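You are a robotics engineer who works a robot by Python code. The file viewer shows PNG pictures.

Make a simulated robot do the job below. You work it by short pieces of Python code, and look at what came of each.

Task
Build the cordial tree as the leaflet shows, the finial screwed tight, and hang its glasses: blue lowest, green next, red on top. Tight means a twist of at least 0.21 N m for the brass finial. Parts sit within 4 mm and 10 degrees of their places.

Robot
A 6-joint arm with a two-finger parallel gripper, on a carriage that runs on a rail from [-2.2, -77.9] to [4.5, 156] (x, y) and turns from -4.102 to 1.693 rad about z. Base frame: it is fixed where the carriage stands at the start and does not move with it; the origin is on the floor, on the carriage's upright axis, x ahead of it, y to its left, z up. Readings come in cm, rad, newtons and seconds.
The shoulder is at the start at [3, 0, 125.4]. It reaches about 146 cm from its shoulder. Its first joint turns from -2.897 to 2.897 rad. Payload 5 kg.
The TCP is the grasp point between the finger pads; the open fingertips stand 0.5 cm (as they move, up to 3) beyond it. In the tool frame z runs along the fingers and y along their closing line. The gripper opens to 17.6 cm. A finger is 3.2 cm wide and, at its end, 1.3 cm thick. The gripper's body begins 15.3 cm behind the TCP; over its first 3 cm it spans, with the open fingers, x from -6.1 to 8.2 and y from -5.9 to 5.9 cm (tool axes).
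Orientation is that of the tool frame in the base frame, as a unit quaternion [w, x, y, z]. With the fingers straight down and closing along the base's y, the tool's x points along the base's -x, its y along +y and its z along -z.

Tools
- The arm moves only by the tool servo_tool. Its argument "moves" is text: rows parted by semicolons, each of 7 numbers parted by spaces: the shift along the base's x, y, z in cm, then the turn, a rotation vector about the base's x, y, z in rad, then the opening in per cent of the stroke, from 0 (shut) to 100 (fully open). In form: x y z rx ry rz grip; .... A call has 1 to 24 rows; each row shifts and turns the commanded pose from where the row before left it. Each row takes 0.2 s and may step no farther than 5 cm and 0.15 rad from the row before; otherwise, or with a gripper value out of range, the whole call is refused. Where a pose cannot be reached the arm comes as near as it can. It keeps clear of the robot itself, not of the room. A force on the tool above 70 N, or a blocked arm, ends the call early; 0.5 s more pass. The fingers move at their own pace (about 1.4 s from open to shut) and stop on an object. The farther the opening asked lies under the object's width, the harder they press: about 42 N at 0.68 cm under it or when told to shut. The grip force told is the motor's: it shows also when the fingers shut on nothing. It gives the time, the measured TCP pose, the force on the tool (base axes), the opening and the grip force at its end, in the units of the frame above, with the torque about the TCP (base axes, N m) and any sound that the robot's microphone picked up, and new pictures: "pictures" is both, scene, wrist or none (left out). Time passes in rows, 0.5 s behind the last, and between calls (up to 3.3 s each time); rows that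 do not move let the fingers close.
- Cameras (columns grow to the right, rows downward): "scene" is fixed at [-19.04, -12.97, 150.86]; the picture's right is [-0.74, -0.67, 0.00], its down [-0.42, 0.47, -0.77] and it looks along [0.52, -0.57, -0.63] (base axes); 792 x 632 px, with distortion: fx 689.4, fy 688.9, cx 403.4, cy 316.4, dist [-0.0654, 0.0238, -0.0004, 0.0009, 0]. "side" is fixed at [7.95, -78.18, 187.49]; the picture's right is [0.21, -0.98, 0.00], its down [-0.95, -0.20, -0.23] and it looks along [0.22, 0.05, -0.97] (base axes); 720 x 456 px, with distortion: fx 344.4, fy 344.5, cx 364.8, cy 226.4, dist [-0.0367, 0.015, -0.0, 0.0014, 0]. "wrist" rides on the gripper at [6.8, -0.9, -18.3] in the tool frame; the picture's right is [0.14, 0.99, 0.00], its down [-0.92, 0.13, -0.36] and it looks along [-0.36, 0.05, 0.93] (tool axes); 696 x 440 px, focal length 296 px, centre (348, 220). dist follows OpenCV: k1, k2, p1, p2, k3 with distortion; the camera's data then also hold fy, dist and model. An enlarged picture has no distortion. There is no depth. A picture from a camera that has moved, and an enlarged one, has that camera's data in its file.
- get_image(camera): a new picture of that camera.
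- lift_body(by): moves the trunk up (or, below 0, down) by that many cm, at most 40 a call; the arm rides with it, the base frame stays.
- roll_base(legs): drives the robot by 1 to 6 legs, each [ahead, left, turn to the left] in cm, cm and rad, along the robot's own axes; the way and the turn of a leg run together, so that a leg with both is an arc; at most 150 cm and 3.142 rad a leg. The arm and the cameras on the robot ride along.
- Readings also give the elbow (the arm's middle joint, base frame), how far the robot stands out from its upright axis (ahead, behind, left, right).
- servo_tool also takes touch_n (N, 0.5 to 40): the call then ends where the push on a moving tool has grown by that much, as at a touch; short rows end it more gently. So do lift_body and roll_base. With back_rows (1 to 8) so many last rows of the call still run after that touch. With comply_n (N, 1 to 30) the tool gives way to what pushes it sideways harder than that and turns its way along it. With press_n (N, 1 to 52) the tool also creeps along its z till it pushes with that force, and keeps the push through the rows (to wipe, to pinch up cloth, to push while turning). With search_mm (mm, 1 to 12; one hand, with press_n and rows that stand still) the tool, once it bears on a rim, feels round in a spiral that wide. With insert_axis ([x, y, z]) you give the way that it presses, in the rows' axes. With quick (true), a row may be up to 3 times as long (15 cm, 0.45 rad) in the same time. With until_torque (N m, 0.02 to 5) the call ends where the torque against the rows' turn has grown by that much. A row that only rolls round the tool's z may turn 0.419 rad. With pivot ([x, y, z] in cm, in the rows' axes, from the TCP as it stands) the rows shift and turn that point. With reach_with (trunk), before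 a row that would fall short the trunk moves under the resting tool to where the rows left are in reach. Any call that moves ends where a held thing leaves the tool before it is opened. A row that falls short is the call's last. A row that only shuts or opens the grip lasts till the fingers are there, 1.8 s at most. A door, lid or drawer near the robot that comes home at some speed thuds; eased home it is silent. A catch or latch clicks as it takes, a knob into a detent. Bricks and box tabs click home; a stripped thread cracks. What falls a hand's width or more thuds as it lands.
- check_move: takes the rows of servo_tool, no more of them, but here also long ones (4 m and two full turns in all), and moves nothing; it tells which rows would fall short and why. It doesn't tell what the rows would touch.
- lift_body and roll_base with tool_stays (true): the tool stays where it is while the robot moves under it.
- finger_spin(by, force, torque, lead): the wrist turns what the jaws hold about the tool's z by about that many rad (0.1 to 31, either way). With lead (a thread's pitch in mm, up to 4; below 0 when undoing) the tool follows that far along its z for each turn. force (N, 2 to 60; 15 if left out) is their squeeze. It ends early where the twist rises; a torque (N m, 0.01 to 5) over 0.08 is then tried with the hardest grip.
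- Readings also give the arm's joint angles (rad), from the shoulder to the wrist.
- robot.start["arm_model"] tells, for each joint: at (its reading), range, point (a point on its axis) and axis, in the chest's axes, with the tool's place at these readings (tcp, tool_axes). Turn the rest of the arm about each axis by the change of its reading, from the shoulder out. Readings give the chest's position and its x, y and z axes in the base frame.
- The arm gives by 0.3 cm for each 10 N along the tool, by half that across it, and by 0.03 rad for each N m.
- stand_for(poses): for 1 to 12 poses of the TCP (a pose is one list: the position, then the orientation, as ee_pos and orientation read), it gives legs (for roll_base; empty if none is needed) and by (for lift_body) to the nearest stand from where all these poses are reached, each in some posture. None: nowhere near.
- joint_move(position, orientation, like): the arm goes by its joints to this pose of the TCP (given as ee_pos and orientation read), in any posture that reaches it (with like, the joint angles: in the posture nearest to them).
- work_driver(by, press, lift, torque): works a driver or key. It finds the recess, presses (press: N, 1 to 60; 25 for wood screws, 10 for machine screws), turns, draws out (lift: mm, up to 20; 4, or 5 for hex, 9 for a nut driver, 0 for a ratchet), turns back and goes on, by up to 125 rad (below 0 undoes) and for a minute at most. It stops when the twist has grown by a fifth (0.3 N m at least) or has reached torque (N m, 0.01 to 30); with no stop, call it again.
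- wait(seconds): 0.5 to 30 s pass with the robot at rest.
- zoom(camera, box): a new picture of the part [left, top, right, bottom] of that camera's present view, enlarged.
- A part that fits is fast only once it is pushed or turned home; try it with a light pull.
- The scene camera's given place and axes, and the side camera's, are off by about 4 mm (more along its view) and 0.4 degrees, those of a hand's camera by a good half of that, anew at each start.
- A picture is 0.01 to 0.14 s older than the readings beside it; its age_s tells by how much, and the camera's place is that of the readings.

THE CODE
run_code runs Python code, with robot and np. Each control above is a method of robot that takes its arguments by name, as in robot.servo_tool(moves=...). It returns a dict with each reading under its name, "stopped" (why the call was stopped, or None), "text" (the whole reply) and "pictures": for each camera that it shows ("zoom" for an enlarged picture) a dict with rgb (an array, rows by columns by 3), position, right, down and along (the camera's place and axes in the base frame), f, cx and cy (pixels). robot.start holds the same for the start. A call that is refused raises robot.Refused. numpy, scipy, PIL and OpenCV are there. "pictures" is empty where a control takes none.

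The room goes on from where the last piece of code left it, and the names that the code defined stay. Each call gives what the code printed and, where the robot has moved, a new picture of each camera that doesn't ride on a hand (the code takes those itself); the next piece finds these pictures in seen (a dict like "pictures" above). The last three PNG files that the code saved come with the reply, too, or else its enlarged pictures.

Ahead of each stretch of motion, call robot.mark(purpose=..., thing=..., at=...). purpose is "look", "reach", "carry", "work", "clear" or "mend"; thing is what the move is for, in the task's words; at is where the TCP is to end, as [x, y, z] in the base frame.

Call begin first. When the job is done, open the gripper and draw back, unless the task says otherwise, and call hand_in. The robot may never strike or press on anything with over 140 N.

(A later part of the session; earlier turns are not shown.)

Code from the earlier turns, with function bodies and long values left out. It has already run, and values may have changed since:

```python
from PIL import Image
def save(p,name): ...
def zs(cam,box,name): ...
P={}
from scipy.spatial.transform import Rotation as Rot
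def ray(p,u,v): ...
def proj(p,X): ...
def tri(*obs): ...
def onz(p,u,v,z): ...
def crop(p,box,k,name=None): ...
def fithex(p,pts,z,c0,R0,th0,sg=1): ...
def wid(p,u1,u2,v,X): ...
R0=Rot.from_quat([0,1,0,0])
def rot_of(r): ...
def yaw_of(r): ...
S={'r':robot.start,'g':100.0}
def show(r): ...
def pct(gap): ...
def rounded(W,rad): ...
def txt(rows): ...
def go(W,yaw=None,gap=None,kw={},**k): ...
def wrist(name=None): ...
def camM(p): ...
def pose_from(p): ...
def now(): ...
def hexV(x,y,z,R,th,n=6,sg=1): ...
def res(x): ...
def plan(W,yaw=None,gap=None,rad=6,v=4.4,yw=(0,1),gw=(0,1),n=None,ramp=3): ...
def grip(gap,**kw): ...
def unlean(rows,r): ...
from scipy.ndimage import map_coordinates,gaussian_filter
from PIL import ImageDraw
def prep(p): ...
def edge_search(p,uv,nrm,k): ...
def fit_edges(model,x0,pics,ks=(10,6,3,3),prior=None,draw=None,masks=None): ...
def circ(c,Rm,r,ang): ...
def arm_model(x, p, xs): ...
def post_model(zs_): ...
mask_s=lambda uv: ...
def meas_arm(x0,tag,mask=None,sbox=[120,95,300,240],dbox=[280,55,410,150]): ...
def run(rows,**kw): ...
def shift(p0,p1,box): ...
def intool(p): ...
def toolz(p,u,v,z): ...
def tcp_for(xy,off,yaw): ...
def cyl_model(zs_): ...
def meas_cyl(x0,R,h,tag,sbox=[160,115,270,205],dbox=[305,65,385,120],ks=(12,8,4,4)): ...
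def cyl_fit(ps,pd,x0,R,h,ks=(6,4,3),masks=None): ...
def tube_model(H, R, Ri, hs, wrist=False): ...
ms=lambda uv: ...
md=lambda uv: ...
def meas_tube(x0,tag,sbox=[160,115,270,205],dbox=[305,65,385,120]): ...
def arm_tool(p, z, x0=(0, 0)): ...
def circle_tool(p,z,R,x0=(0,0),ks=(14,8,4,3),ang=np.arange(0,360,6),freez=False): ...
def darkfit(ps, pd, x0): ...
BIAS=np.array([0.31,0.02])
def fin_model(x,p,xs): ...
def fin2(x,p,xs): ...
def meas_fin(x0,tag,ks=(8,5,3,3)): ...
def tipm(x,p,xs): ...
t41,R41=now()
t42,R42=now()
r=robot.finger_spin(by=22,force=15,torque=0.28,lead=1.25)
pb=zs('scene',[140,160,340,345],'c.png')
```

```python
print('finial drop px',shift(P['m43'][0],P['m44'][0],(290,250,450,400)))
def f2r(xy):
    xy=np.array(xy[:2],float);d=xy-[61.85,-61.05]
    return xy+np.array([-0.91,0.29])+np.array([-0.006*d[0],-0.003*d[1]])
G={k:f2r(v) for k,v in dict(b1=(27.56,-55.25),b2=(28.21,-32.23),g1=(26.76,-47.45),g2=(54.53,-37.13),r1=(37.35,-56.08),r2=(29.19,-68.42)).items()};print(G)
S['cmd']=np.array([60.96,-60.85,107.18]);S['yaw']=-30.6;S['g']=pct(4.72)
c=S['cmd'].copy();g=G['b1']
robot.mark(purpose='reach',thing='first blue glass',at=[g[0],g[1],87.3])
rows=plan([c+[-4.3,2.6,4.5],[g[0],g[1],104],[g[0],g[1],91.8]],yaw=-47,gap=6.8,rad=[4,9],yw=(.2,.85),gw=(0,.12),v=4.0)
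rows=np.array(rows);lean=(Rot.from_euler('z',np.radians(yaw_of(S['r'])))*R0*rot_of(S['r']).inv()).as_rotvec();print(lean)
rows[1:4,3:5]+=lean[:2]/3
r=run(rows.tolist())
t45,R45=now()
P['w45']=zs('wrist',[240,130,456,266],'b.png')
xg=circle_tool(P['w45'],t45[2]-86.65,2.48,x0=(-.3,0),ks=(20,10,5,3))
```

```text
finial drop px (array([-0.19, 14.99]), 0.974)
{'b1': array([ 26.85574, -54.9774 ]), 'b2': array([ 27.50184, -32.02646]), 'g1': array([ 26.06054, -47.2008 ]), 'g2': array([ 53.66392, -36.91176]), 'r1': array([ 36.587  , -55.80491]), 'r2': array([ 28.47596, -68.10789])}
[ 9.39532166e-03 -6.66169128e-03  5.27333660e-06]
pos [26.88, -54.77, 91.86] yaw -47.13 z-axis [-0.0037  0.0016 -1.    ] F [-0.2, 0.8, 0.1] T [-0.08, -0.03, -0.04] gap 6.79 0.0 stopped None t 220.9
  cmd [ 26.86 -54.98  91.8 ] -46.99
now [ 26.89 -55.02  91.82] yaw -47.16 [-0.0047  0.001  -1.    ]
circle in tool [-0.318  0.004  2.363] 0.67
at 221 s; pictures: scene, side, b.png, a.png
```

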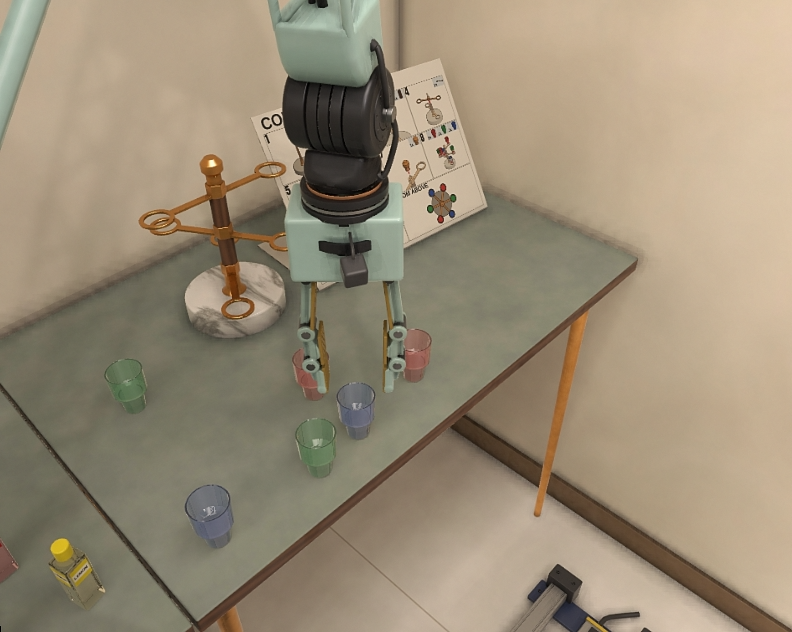

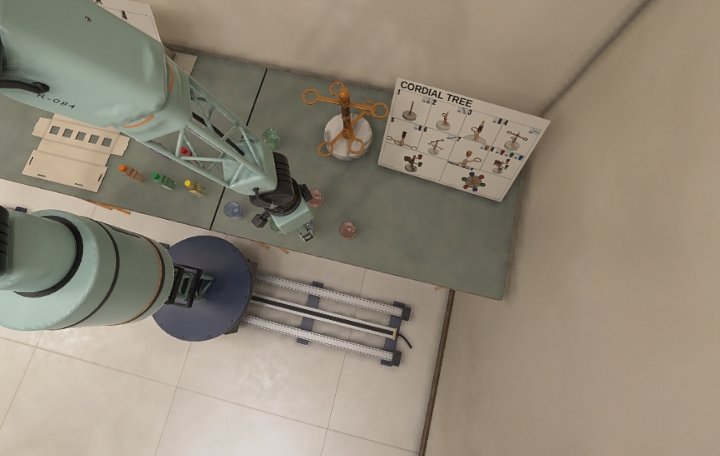

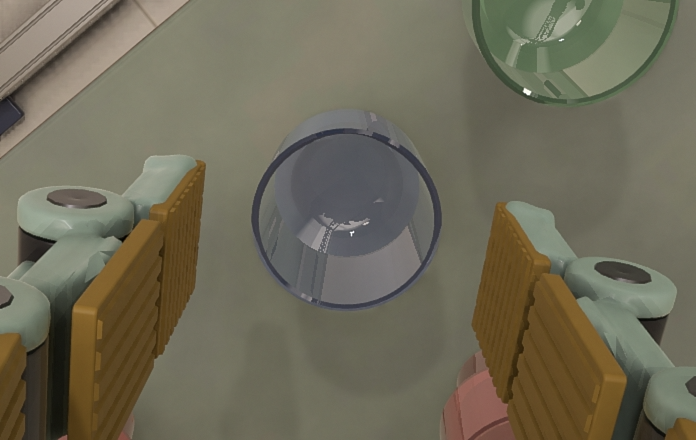

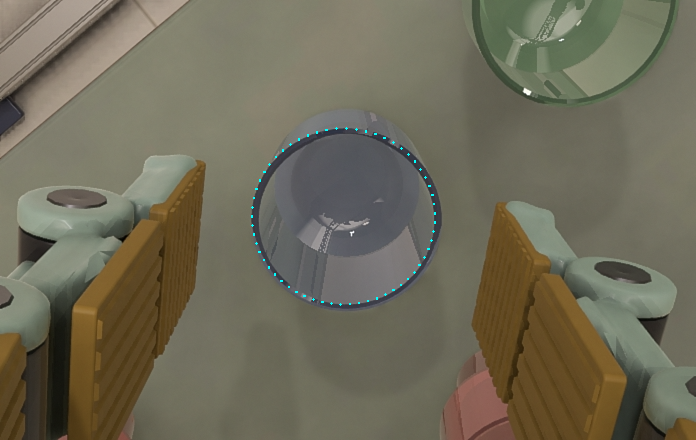

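```python
from scipy.optimize import minimize
def rim_tool(p,z,x0=(-.3,0),span=.7,name='a.png'):
    q=intool(p);g=prep(p).sum(-1);an=np.radians(np.arange(0,360,3))
    def smp(x,R):
        uv=proj(q,circ(np.array([x[0],x[1],z]),np.eye(3),R,an)[0]);return map_coordinates(g,[uv[:,1],uv[:,0]],order=1,mode='nearest')
    def sc(x):
        R=x[2] if len(x)>2 else 2.36
        m=smp(x,R);return -np.clip(np.minimum(smp(x,R-.17),smp(x,R+.17))-m,-20,60).mean()
    best=min(((sc([a,b]),a,b) for a in x0[0]+np.arange(-span,span+.01,.07) for b in x0[1]+np.arange(-span,span+.01,.07)))
    o=minimize(sc,[best[1],best[2],2.36],method='Nelder-Mead',options=dict(initial_simplex=np.array([best[1],best[2],2.36])+np.vstack([np.zeros(3),.04*np.eye(3)])))
    im=Image.fromarray(p['rgb'].astype('uint8'));dr=ImageDraw.Draw(im)
    for u,v in proj(q,circ(np.array([*o.x[:2],z]),np.eye(3),o.x[2],an[::2])[0]): dr.ellipse([u-.8,v-.8,u+.8,v+.8],fill=(0,255,255))
    im.save(name);print('rim: true offset',(o.x[:2]+BIAS).round(3),'R %.3f score %.1f'%(o.x[2],-o.fun));return o.x[:2]+BIAS
def t2b(v): return (Rot.from_euler('z',np.radians(S['yaw']))*R0).apply([v[0],v[1],0])
def take_glass(off,t,z=87.3):
    c=S['cmd'].copy();d=t2b(off)+0.5*np.r_[(t-c)[:2]-[0.1,-0.12],0]
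    rows=plan([np.r_[(c+d)[:2],z]],gap=6.2,v=1.6,ramp=2)
    return run(rows+[[0,0,0,0,0,0,pct(5.4)],[0,0,0,0,0,0,pct(4.55)],[0,0,0,0,0,0,pct(4.55)],[0,0,0,0,0,0,pct(4.55)]])
off=rim_tool(P['w45'],t45[2]-86.65)
assert np.linalg.norm(off)<0.4
r=take_glass(off,t45)
t46,R46=now()
P['w46']=zs('wrist',[240,150,456,286],'b.png')
inh=rim_tool(P['w46'],t46[2]-86.65)
P['s46']=zs('scene',[295,345,425,450],'b.png')
```

```text
rim: true offset [-0.084  0.093] R 2.339 score 54.5
pos [27.04, -55.03, 87.43] yaw -47.03 z-axis [-0.0026 -0.001  -1.    ] F [0.3, 0.1, -0.2] T [-0.07, 0.01, 0.04] gap 4.89 12.0 stopped None t 223.5
  cmd [ 26.95 -54.94  87.3 ] -46.99
   ['mean force: [-0.19, -0.07, 0.25]']
now [ 27.06 -55.24  87.51] yaw -47.17 [-0.0021 -0.0016 -1.    ]
rim: true offset [ 0.036 -0.031] R 2.367 score 31.3
at 224 s; pictures: scene, side, a.png, b.png
```

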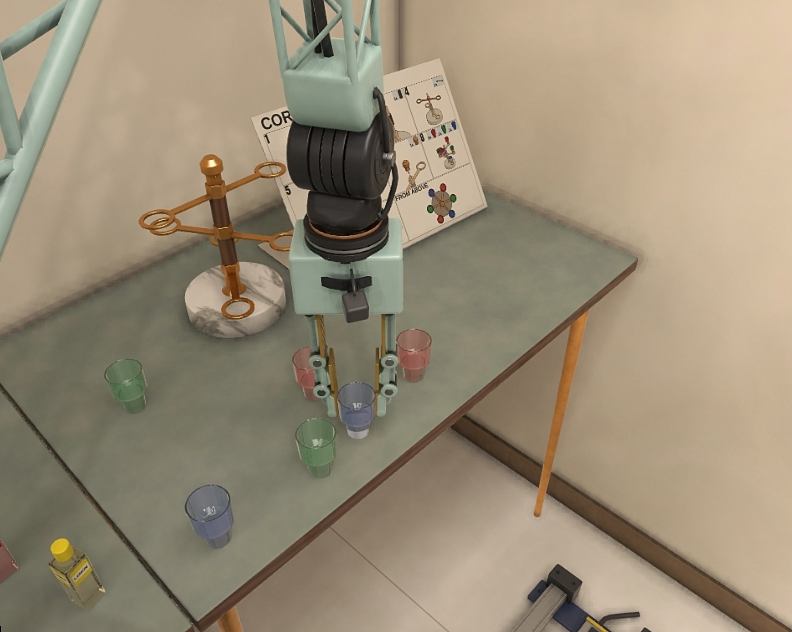

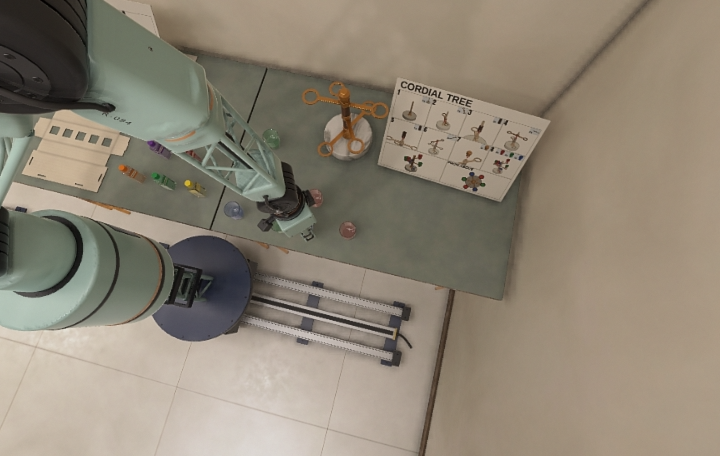

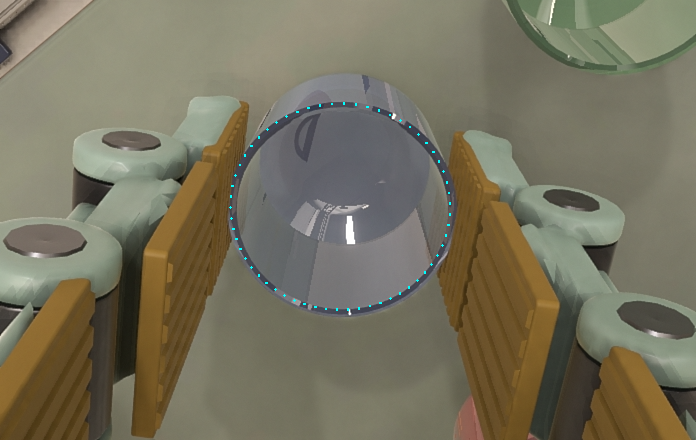

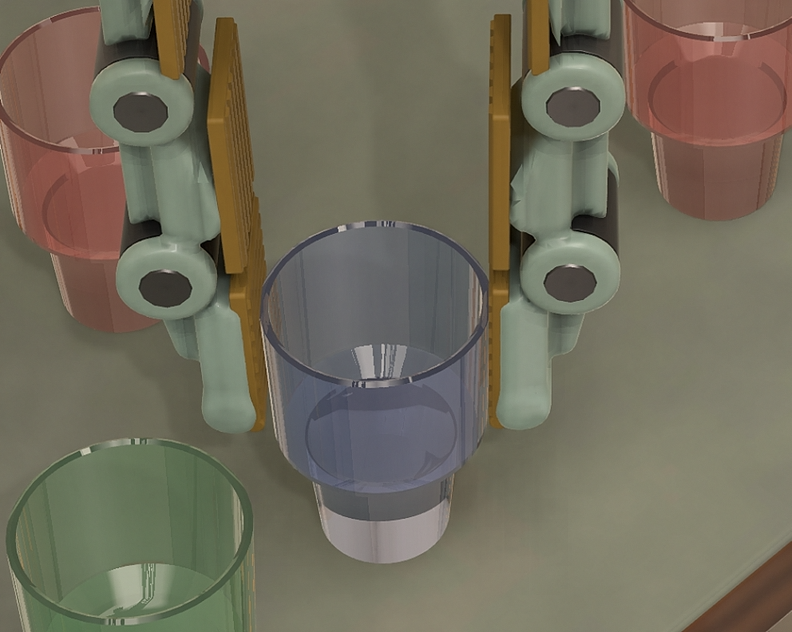

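```python
PC=np.array([60.95,-60.76])
def ring_xy(h): return PC+10.0*np.array([np.cos(np.radians(h)),np.sin(np.radians(h))])
RG=dict(B1=ring_xy(148.8),B2=ring_xy(-31.2),G1=ring_xy(208.8),G2=ring_xy(28.8),R2=ring_xy(88.9),R1=ring_xy(-91.1));print(RG)
robot.mark(purpose='carry',thing='first blue glass',at=[*RG['B1'],91.4])
r=run([[0,0,.15,0,0,0,S['g']],[0,0,.25,0,0,0,S['g']],[0,0,.3,0,0,0,S['g']],[0,0,.3,0,0,0,S['g']]])
P['w47']=zs('wrist',[240,150,456,286],'b.png')
inh=rim_tool(P['w47'],t46[2]-86.65)
```

```text
{'B1': array([ 52.3963574 , -55.57972991]), 'B2': array([ 69.5036426 , -65.94027009]), 'G1': array([ 52.1869332 , -65.57753674]), 'G2': array([ 69.7130668 , -55.94246326]), 'R2': array([ 61.14197442, -50.76184288]), 'R1': array([ 60.75802558, -70.75815712])}
pos [26.99, -54.93, 88.48] yaw -47.03 z-axis [-0.0026 -0.001  -1.    ] F [0.6, -0.2, -0.4] T [0.0, -0.02, -0.01] gap 4.89 12.4 stopped None t 224.7
  cmd [ 26.95 -54.94  88.3 ] -46.99
rim: true offset [0.019 0.008] R 2.335 score 33.2
at 225 s; pictures: scene, side, b.png, a.png
```

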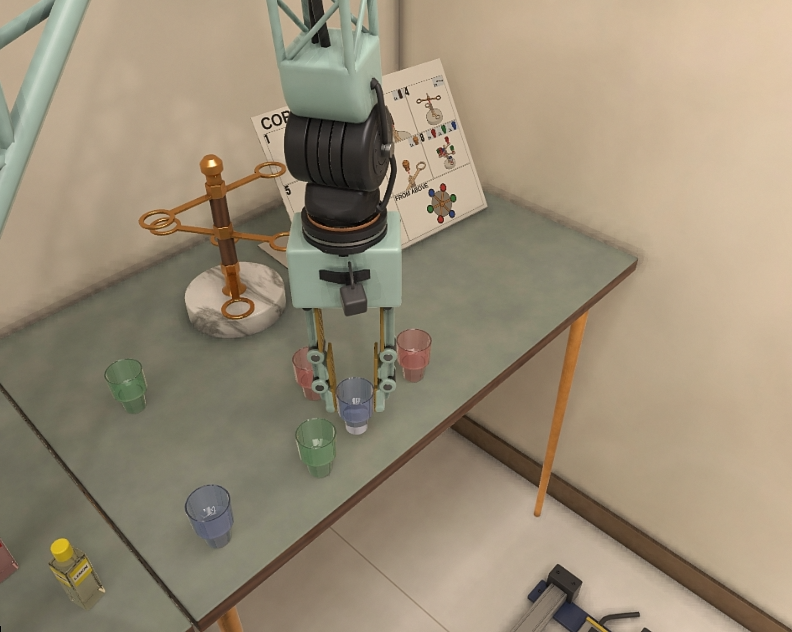

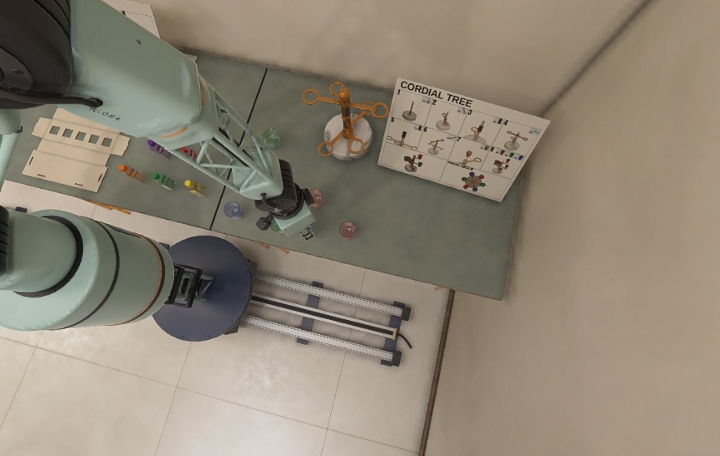

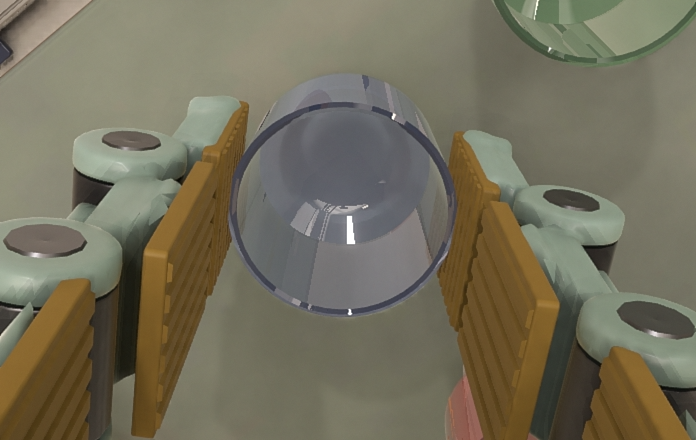

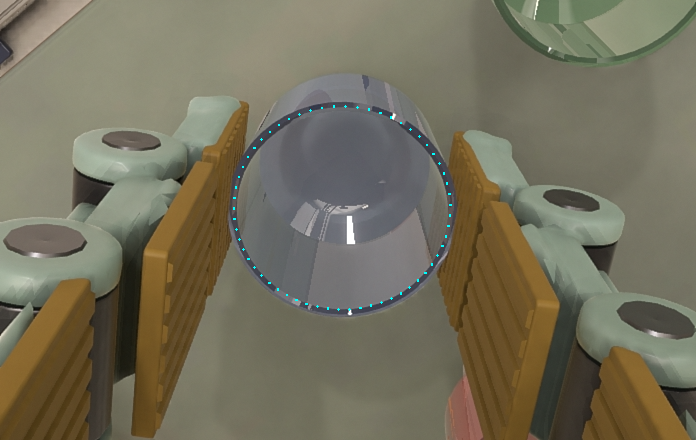

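```python
c=S['cmd'].copy();T=RG['B1']-t2b(inh)[:2]
r=go([[c[0],c[1],99],[T[0],T[1],99],[T[0],T[1],95.8]],yaw=-31,rad=[4.5,3],yw=(.2,.7),v=3.2,ramp=4)
t48,R48=now()
P['w48']=zs('wrist',[240,110,456,286],'b.png')
P['s48']=zs('scene',[170,225,300,335],'a.png')
P['d48']=zs('side',[280,90,410,175],'c.png')
```

```text
15 rows
pos [52.46, -55.42, 95.92] yaw -31.21 z-axis [-0.0052  0.0035 -1.    ] F [-1.4, 0.1, -0.6] T [-0.06, -0.02, 0.03] gap 4.89 11.9 stopped None t 228.1
  cmd [ 52.4 -55.6  95.8] -30.99
now [ 52.45 -55.6   95.81] yaw -31.21 [-0.0038  0.004  -1.    ]
at 228 s; pictures: scene, side, b.png, a.png, c.png
```

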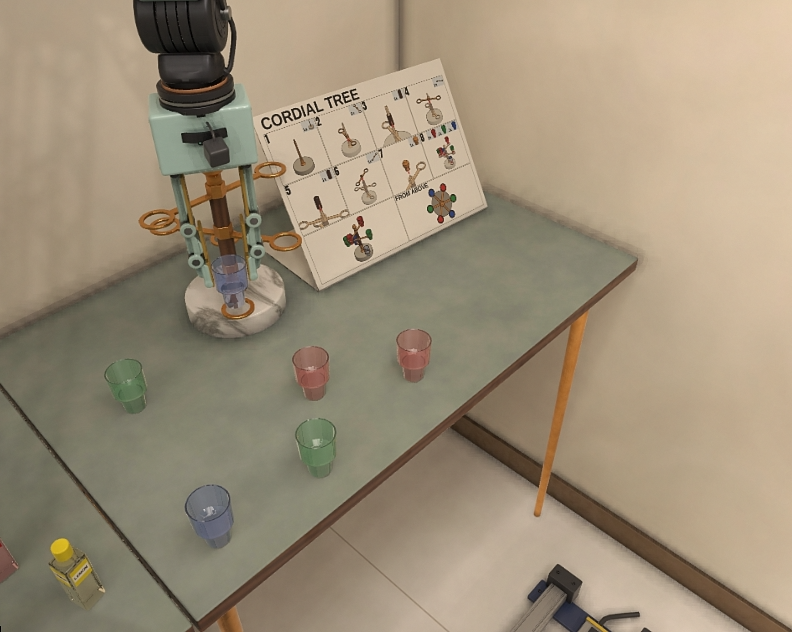

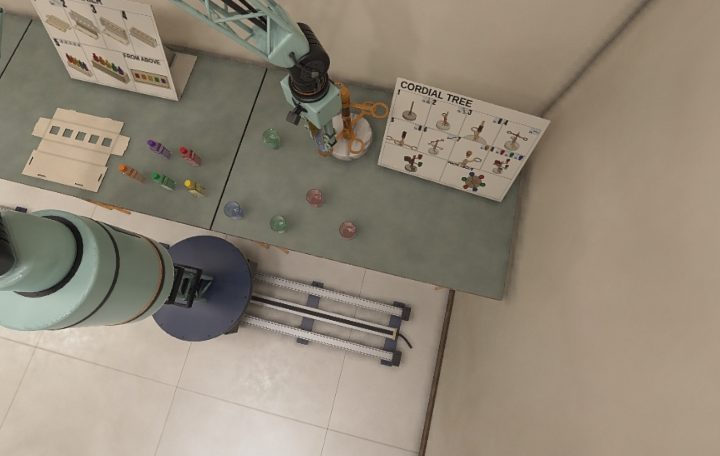

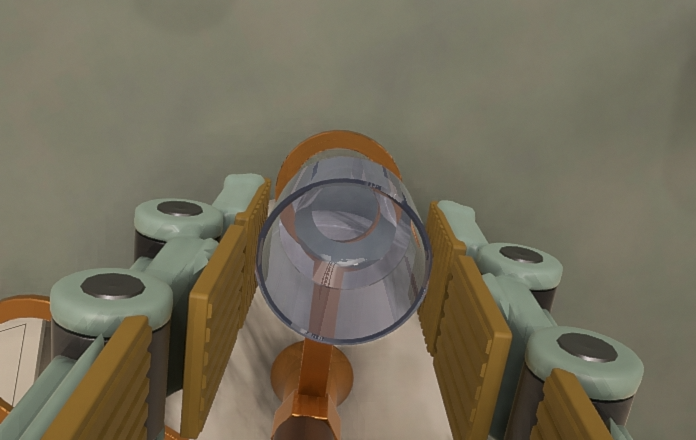

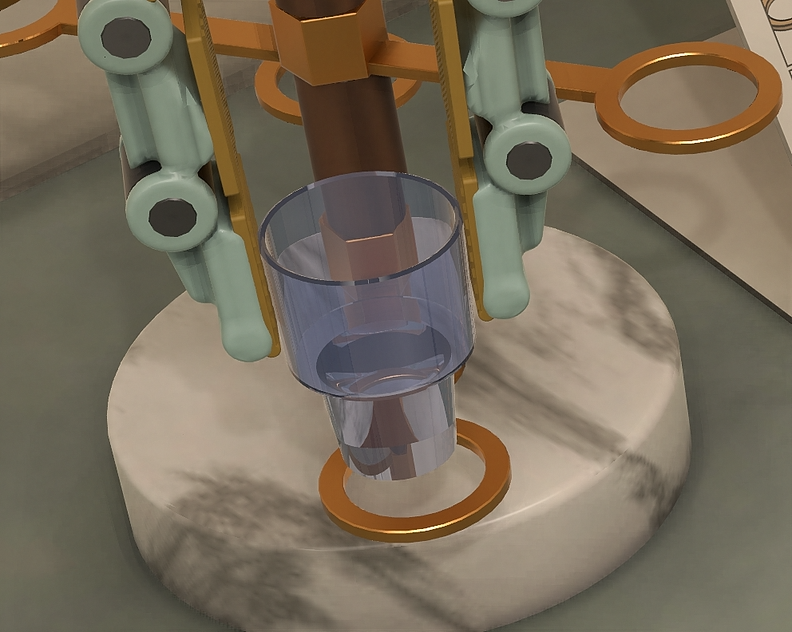

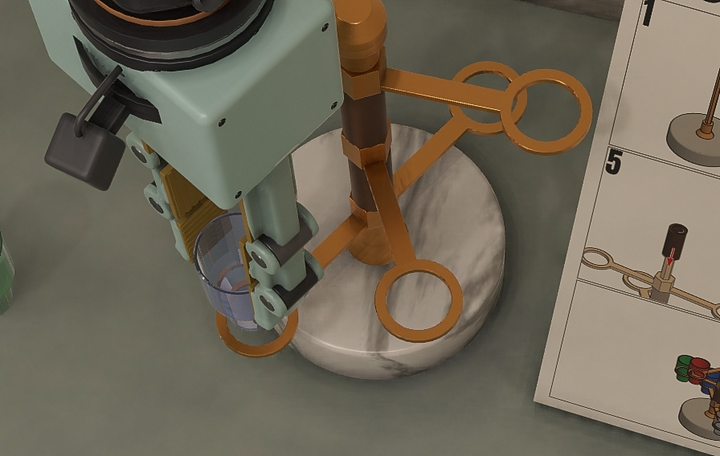

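```python
def ring_tool(p,z,x0=(-.3,0),name='a.png',span=.8,arc=75):
    q=intool(p);im=prep(p);br=(im[...,0]-im[...,2])/(im.sum(-1)+30)*300;an=np.radians(np.arange(-arc,arc+1,3))
    def smp(x,R,zz):
        uv=proj(q,circ(np.array([x[0],x[1],zz]),np.eye(3),R,an)[0]);return map_coordinates(br,[uv[:,1],uv[:,0]],order=1,mode='nearest')
    def sc(x): return -(smp(x,2.41-.06,z+.4)-smp(x,2.41+.06,z+.4)).mean()
    best=min(((sc([a,b]),a,b) for a in x0[0]+np.arange(-span,span+.01,.04) for b in x0[1]+np.arange(-span,span+.01,.04)))
    o=minimize(sc,best[1:],method='Nelder-Mead',options=dict(initial_simplex=np.array(best[1:])+np.vstack([np.zeros(2),.02*np.eye(2)])))
    I=Image.fromarray(p['rgb'].astype('uint8'));dr=ImageDraw.Draw(I)
    for R,zz,a_ in ((2.41,z+.4,an),(1.84,z,np.radians(np.arange(0,360,8)))):
        for u,v in proj(q,circ(np.array([*o.x,zz]),np.eye(3),R,a_)[0]): dr.ellipse([u-.7,v-.7,u+.7,v+.7],fill=(0,255,255))
    I=I.crop((200,60,500,380)).resize((900,960),Image.BICUBIC);I.save(name);print('ring: true offset',(o.x+BIAS).round(3),'score %.1f'%-o.fun);return o.x+BIAS
ro=ring_tool(P['w48'],t48[2]-87.3)
inh=rim_tool(P['w48'],t46[2]-86.65,name='b.png')
print('move (base)',t2b(ro-inh).round(3))
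print('rim by fixed cams',tri((P['s48'],362,227),(P['d48'],238,253)))
xb=meas_arm([61.9,-61.04,86.55,149.1],'m48',None,sbox=[140,195,320,340],dbox=[280,70,410,165])
print('ring',(xb[:2]+xb[8]*np.array([np.cos(np.radians(xb[3])),np.sin(np.radians(xb[3]))])).round(2))
ro=ring_tool(P['w48'],t48[2]-87.3,name='c.png')
```

```text
ring: true offset [-0.155 -0.178] score 56.7
rim: true offset [-0.001 -0.035] R 2.354 score 37.0
move (base) [ 0.057 -0.202  0.   ]
rim by fixed cams (array([ 53.23, -55.72,  94.89]), [0.05, 0.05])
arm [61.957, -61.083, 86.559, 149.123, -0.055, -0.17, 2.433, 1.859, 10.111] 0.42 off post [ 0.065 -0.044]
ring [ 53.28 -55.89]
ring: true offset [-0.155 -0.178] score 56.7
at 228 s; pictures: b.png, a.png, c.png
```

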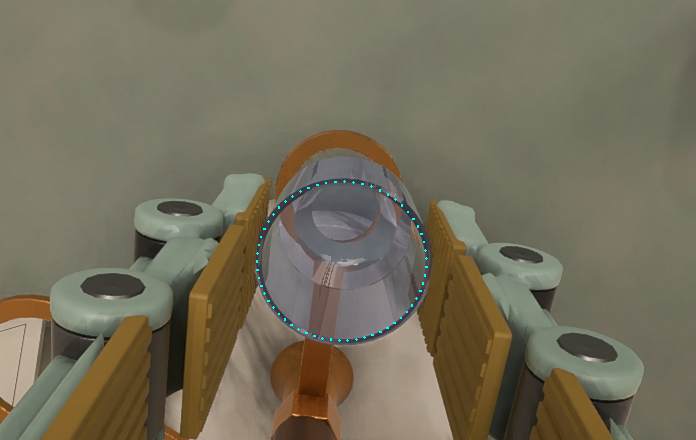

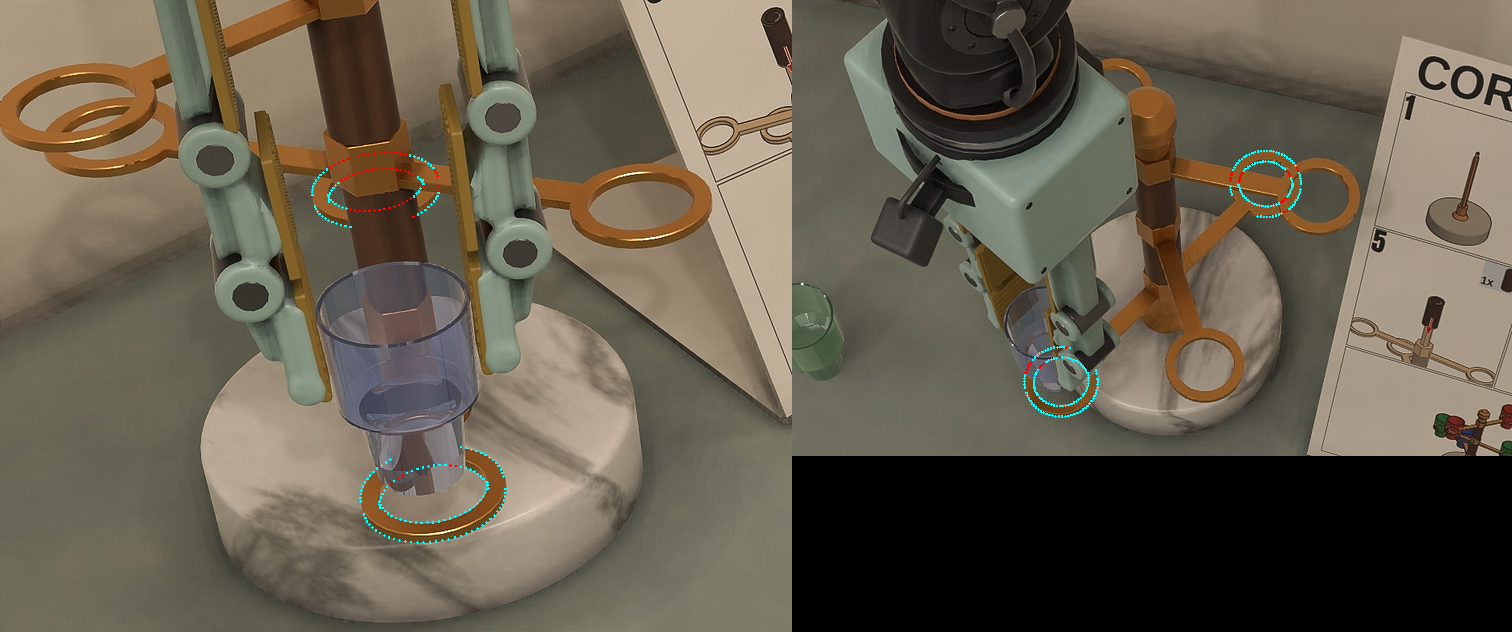

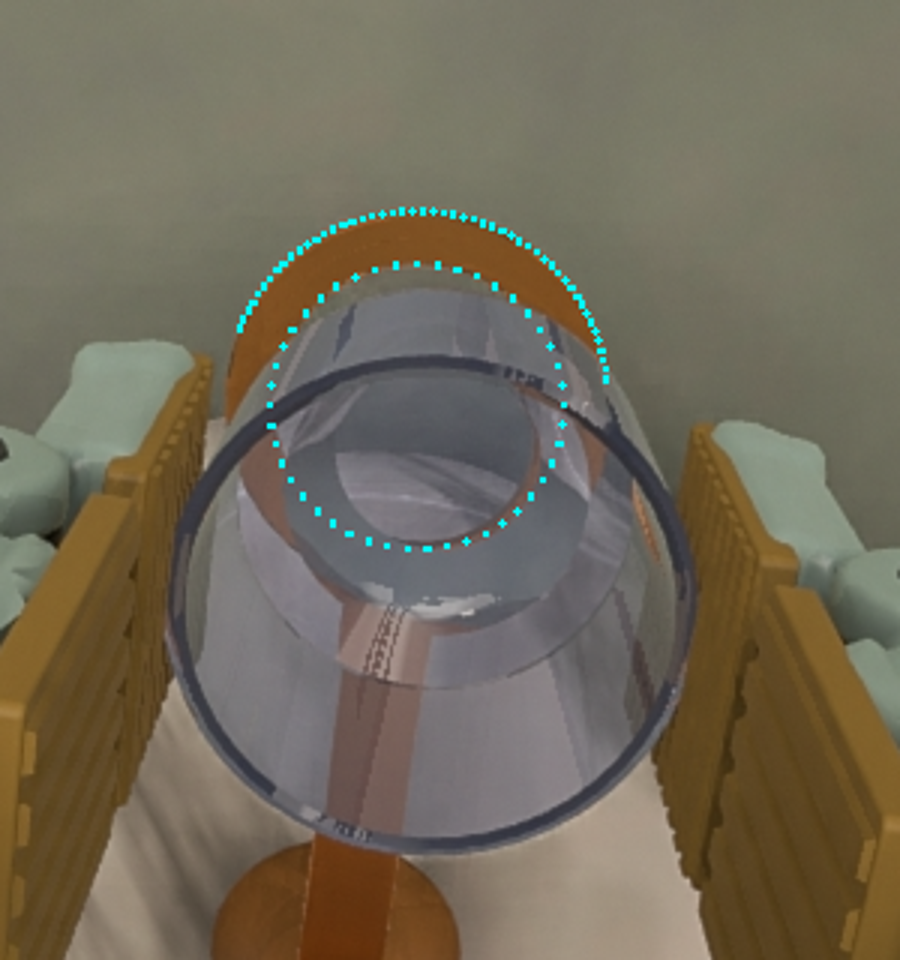

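```python
def lower(d,fast=3.3,slow=6,touch=3):
    g=S['g'];n=4
    rows=[[d[0],d[1],-.3,0,0,0,g]]+[[0,0,-(fast-.3)/n,0,0,0,g]]*n+[[0,0,-.25,0,0,0,g]]*slow
    return run(rows,touch_n=touch)
r=lower([0.03,-0.18],slow=7)
t49,R49=now()
P['s49']=zs('scene',[185,250,295,340],'a.png')
P['w49']=zs('wrist',[240,110,456,286],'b.png')
```

```text
pos [52.33, -55.79, 91.95] yaw -31.21 z-axis [-0.0014  0.0025 -1.    ] F [0.2, -0.2, 0.9] T [0.03, -0.03, 0.0] gap 4.89 12.1 stopped stopped in row 9: the force on the tool changed by as much as was asked; the commanded pose now lies on the row's line, as far along as the tool got t 230.7
  cmd [ 52.43 -55.78  91.95] -30.99
now [ 52.47 -55.86  91.94] yaw -31.28 [-0.0029  0.0044 -1.    ]
at 231 s; pictures: scene, side, a.png, b.png
```

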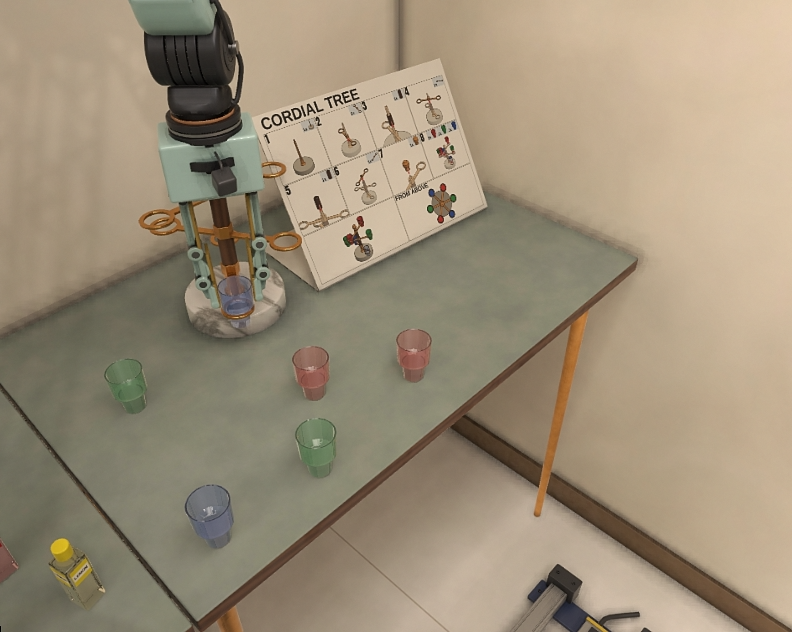

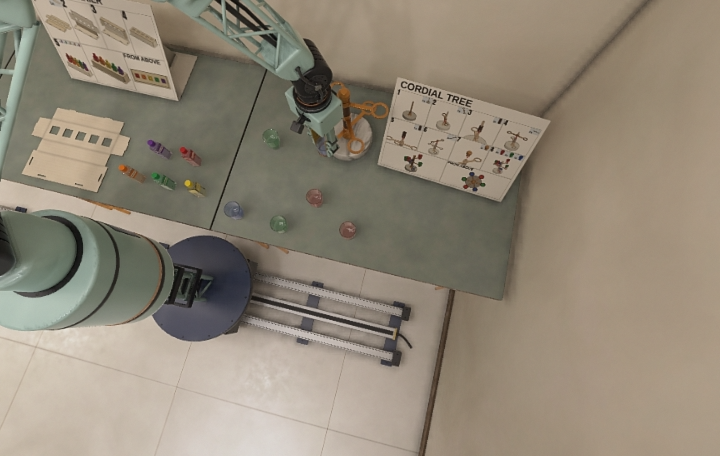

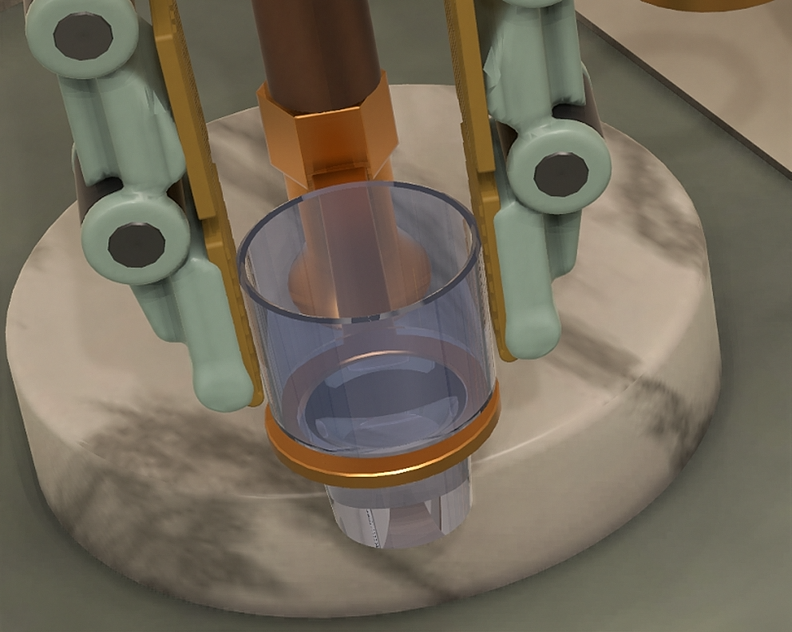

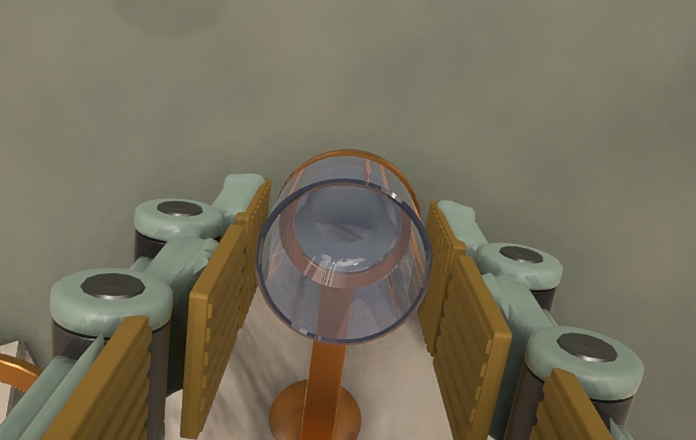

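```python
c=S['cmd'].copy();g=G['b2']
S['g_old']=S['g'];S['g']=pct(6.5)
rows=plan([c+[0,0,6.5],[g[0],g[1],99],[g[0],g[1],91.8]],yaw=-105,gap=6.8,rad=[3.5,5],yw=(.3,.9),gw=(.3,.35),v=3.8)
print(len(rows),robot.check_move(moves=txt(rows))['text'])
robot.mark(purpose='clear',thing='first blue glass',at=[c[0],c[1],96])
r=run([[0,0,0,0,0,0,pct(6.5)]])
robot.mark(purpose='reach',thing='second blue glass',at=[g[0],g[1],87.3])
rows=np.array(rows);rows[:,6]=pct(6.5)
r=run(rows.tolist())
t50,R50=now()
P['w50']=zs('wrist',[240,130,456,266],'b.png')
off=rim_tool(P['w50'],t50[2]-86.65)
P['s50']=zs('scene',[185,250,295,340],'b.png')
```

```text
18 would fall short: row 14, 15, 16 (row 14: joint 3 at its end (1 is at the shoulder); short by 0.5 cm and 0.017 rad; the last pose is in reach with the trunk moved by -20.0 cm; with reach_with the robot looks for a place from which the rows are in reach)
pos [52.33, -55.8, 91.95] yaw -31.21 z-axis [-0.0014  0.0025 -1.    ] F [0.3, -0.1, 0.3] T [-0.03, -0.02, -0.02] gap 6.51 0.2 stopped None t 231.2
  cmd [ 52.43 -55.78  91.95] -30.99
   ['mean force: [0.11, -0.1, 0.09]']
pos [29.76, -34.05, 98.98] yaw -95.91 z-axis [-0.0067  0.0074 -1.    ] F [0.4, -0.1, 0.4] T [0.03, 0.0, -0.02] gap 6.48 0.1 stopped None t 234.6
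  cmd [ 27.5  -32.03  91.8 ] -104.98
   ['out of reach, approached as far as the arm can: row 15 (row 15: joint 3 at its end (1 is at the shoulder); short by 3.2 cm and 0.14 rad)']
now [ 29.74 -34.    98.94] yaw -95.78 [-0.0069  0.0053 -1.    ]
rim: true offset [-0.462  0.522] R 2.349 score 1.0
at 235 s; pictures: scene, side, a.png, b.png
```

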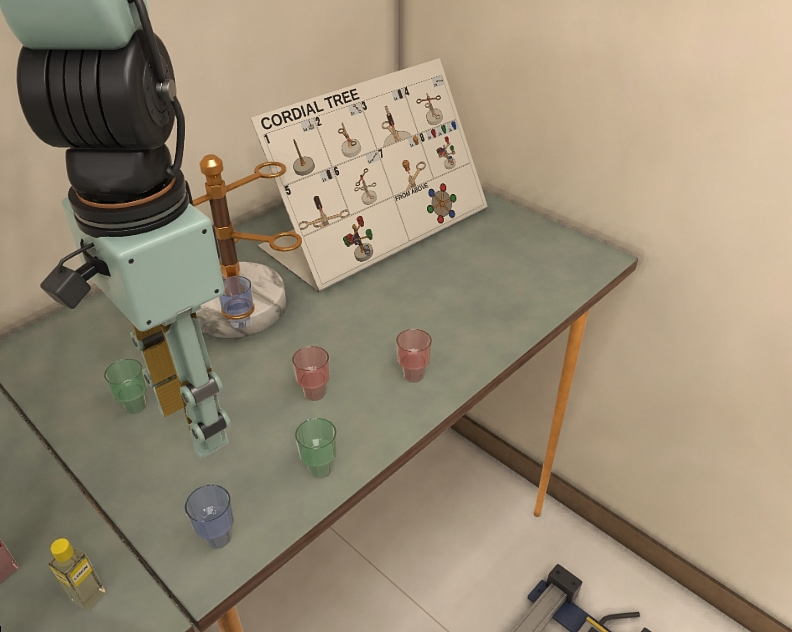

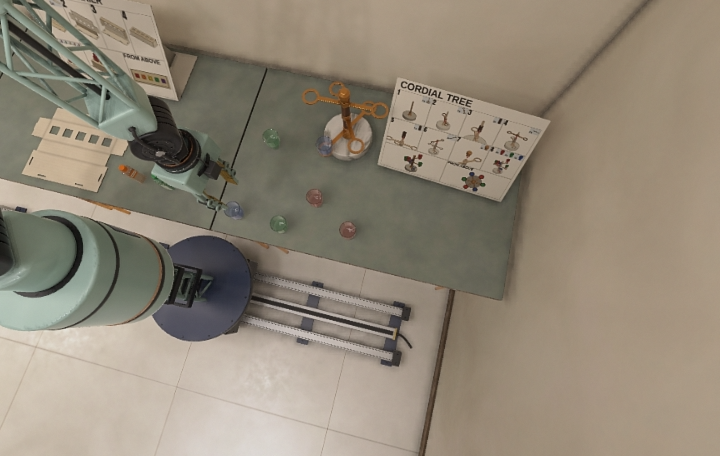

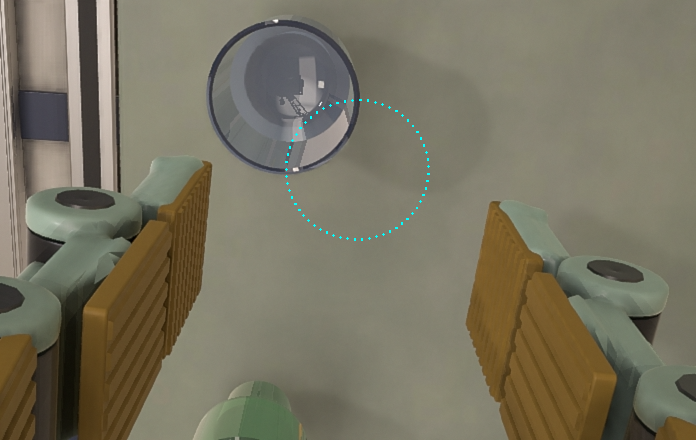

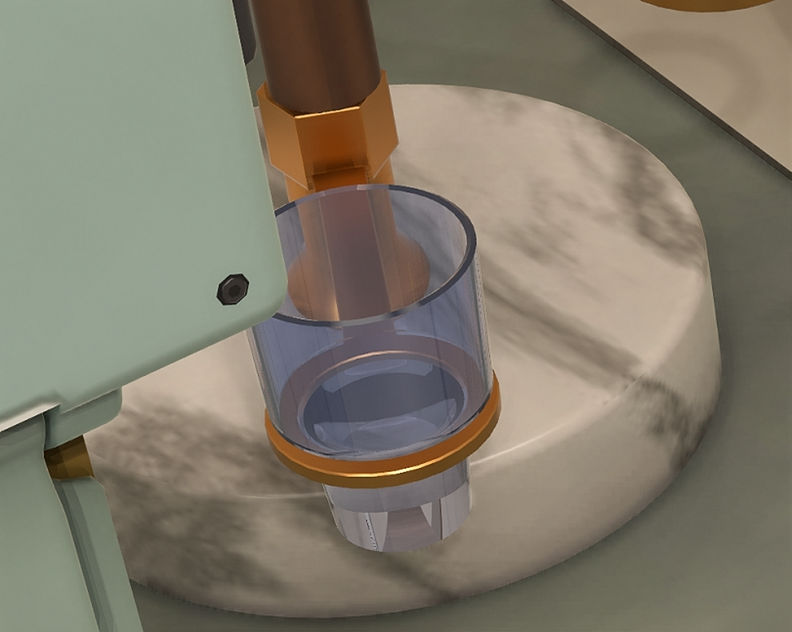

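```python
print(S['r']['text'])
def qof(yaw):
    q=(Rot.from_euler('z',np.radians(yaw))*R0).as_quat();return [q[3],*q[:3]]
g=G['b2']
print(robot.stand_for(poses=[[g[0],g[1],87.3,*qof(-105)],[g[0],g[1],96,*qof(-105)],[*RG['B2'],92,*qof(-105)],[*RG['B2'],117,*qof(-105)]])['text'])
robot.mark(purpose='reach',thing='second blue glass',at=[g[0],g[1],87.3])
r=robot.roll_base(legs=[[0.3,9,0]],tool_stays=True);S['r']=r;print(r['text'])
t51,R51=now()
```

```text
clock: 234.6
ee_pos: [29.76, -34.05, 98.98]
orientation: [-0.005, 0.743, 0.67, 0.0]
force: [0.4, -0.1, 0.4]
ft_torque: [0.03, 0.0, -0.02]
finger_gap: 6.48
finger_force: 0.1
joint angles: [0.906, 0.531, 0.0, 2.56, -0.007, 0.059, 0.775]
elbow: [25.58, -28.77, 179.21]
out of reach, approached as far as the arm can: row 15 (row 15: joint 3 at its end (1 is at the shoulder); short by 3.2 cm and 0.14 rad)
joints allow a turn about the tool's z of: [2.443, -3.84]
trunk travel left (down, up): [-22.1, 12.9]
robot x, y, heading: [0.28, 0.01, 0.006]
stands out: [36.8, 24.7, 179.3, 101.3]
chest position: [0.01, 0.02, 125.32]
chest axes: [[1.0, 0.0, 0.0001], [0.0, 1.0, 0.0], [-0.0001, 0.0, 1.0]]
legs: [[0.13, 4.69, 0.0]]
by: 0.0
clock: 237.0
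ee_pos: [29.81, -34.17, 98.95]
orientation: [-0.005, 0.742, 0.67, 0.001]
force: [-0.8, -1.3, -0.6]
ft_torque: [0.03, -0.04, 0.01]
finger_gap: 6.48
finger_force: 0.0
joint angles: [1.019, 0.562, 0.0, 2.409, -0.009, 0.183, 0.661]
elbow: [23.54, -23.96, 177.57]
trunk travel left (down, up): [-22.1, 12.9]
robot x, y, heading: [0.59, 9.05, 0.004]
stands out: [36.1, 24.7, 170.5, 110.2]
chest position: [0.23, 8.87, 125.37]
chest axes: [[1.0, 0.0021, 0.0002], [-0.0021, 1.0, 0.0002], [-0.0002, -0.0002, 1.0]]
now [ 29.67 -34.14  99.07] yaw -95.78 [-0.0063  0.0086 -0.9999]
at 237 s; pictures: scene, side
```

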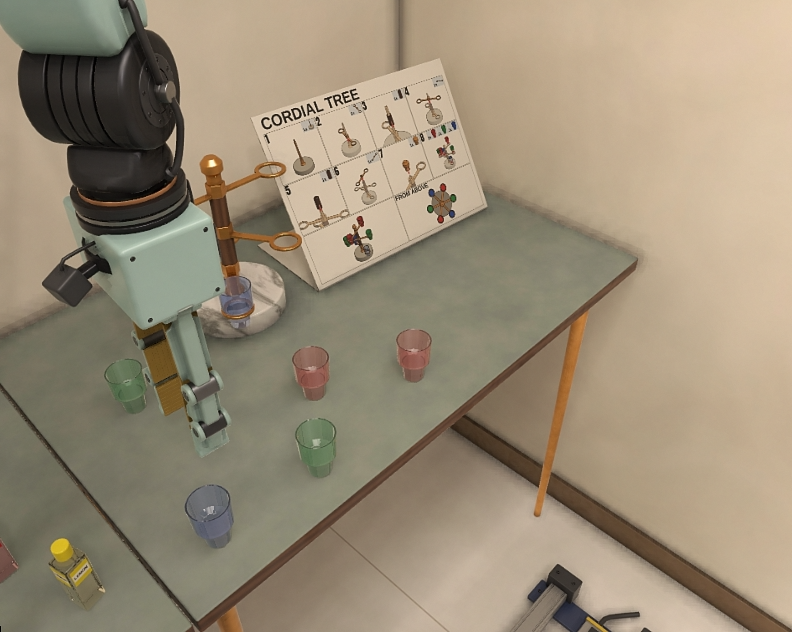

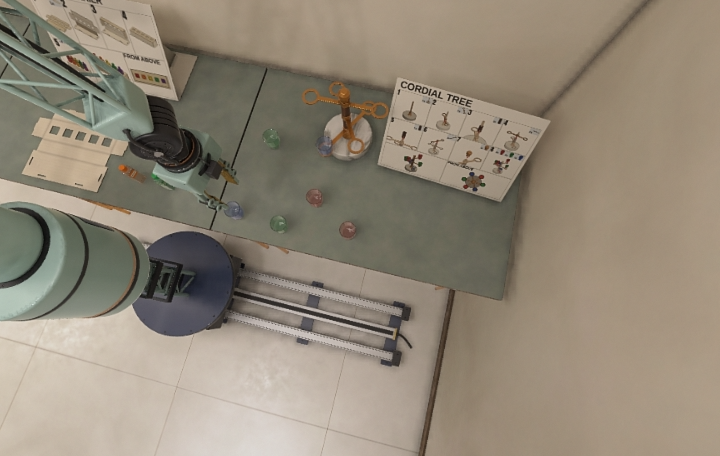

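```python
S['cmd']=np.array([29.74,-34.08,98.98]);S['yaw']=-95.6
def checked(rows):
    for i in range(0,min(len(rows),24),24):
        t=robot.check_move(moves=txt(rows[:24]))['text']
        assert 'every row is in reach' in t,t
    return rows
rows=plan([[g[0],g[1],95.5],[g[0],g[1],91.8]],yaw=-105,rad=2,yw=(0,.7),v=2.2,ramp=2)
rows=unlean(rows,S['r'])
r=run(checked(rows))
t52,R52=now()
P['w52']=zs('wrist',[240,130,456,266],'b.png')
off=rim_tool(P['w52'],t52[2]-86.65)
```

```text
pos [27.53, -31.87, 91.68] yaw -105.11 z-axis [-0.0012  0.0016 -1.    ] F [-0.2, -0.1, 0.7] T [-0.04, -0.03, 0.01] gap 6.48 0.1 stopped None t 238.8
  cmd [ 27.5  -32.03  91.8 ] -105.0
now [ 27.54 -31.97  91.53] yaw -105.15 [-2.0e-04  1.2e-03 -1.0e+00]
rim: true offset [-0.175  0.047] R 2.350 score 56.1
at 239 s; pictures: scene, side, b.png, a.png
```

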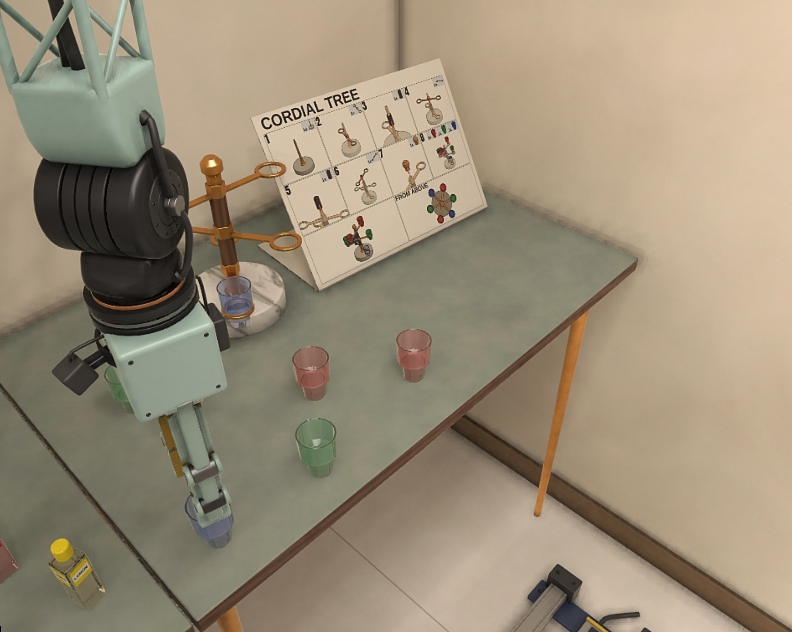

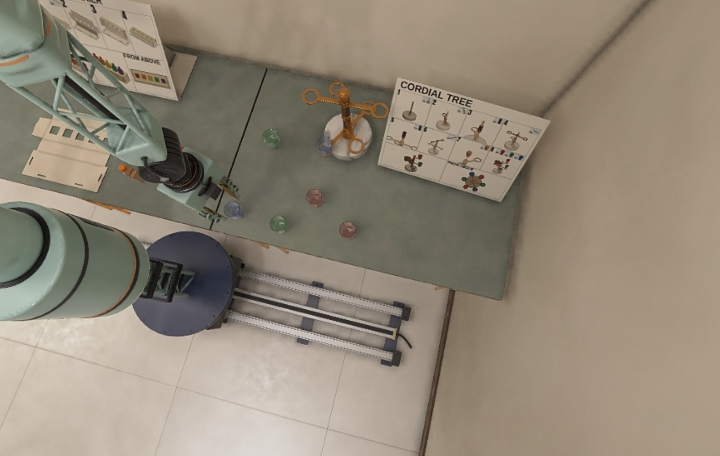

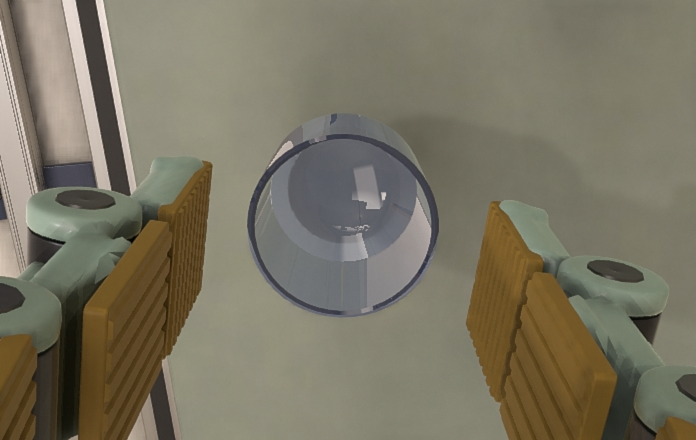

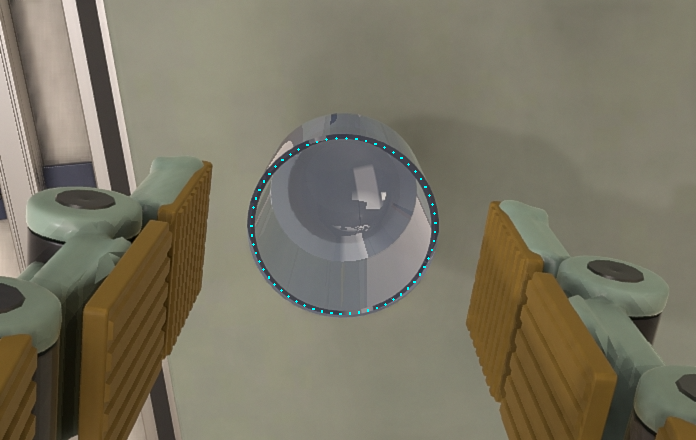

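```python
r=take_glass(off,t52,z=87.4)
t53,R53=now()
P['w53']=zs('wrist',[240,150,456,286],'b.png')
inh=rim_tool(P['w53'],t53[2]-86.65)
```

```text
pos [27.3, -32.15, 87.37] yaw -105.11 z-axis [ 4.0e-04  2.8e-03 -1.0e+00] F [0.5, -0.2, -0.6] T [0.01, -0.01, 0.0] gap 4.75 6.3 stopped None t 241.0
  cmd [ 27.47 -32.12  87.4 ] -105.0
   ['mean force: [-0.14, 0.13, 0.36]']
now [ 27.29 -32.12  87.25] yaw -105.08 [-0.0021  0.0043 -1.    ]
rim: true offset [ 0.075 -0.039] R 2.346 score 32.7
at 241 s; pictures: scene, side, b.png, a.png
```

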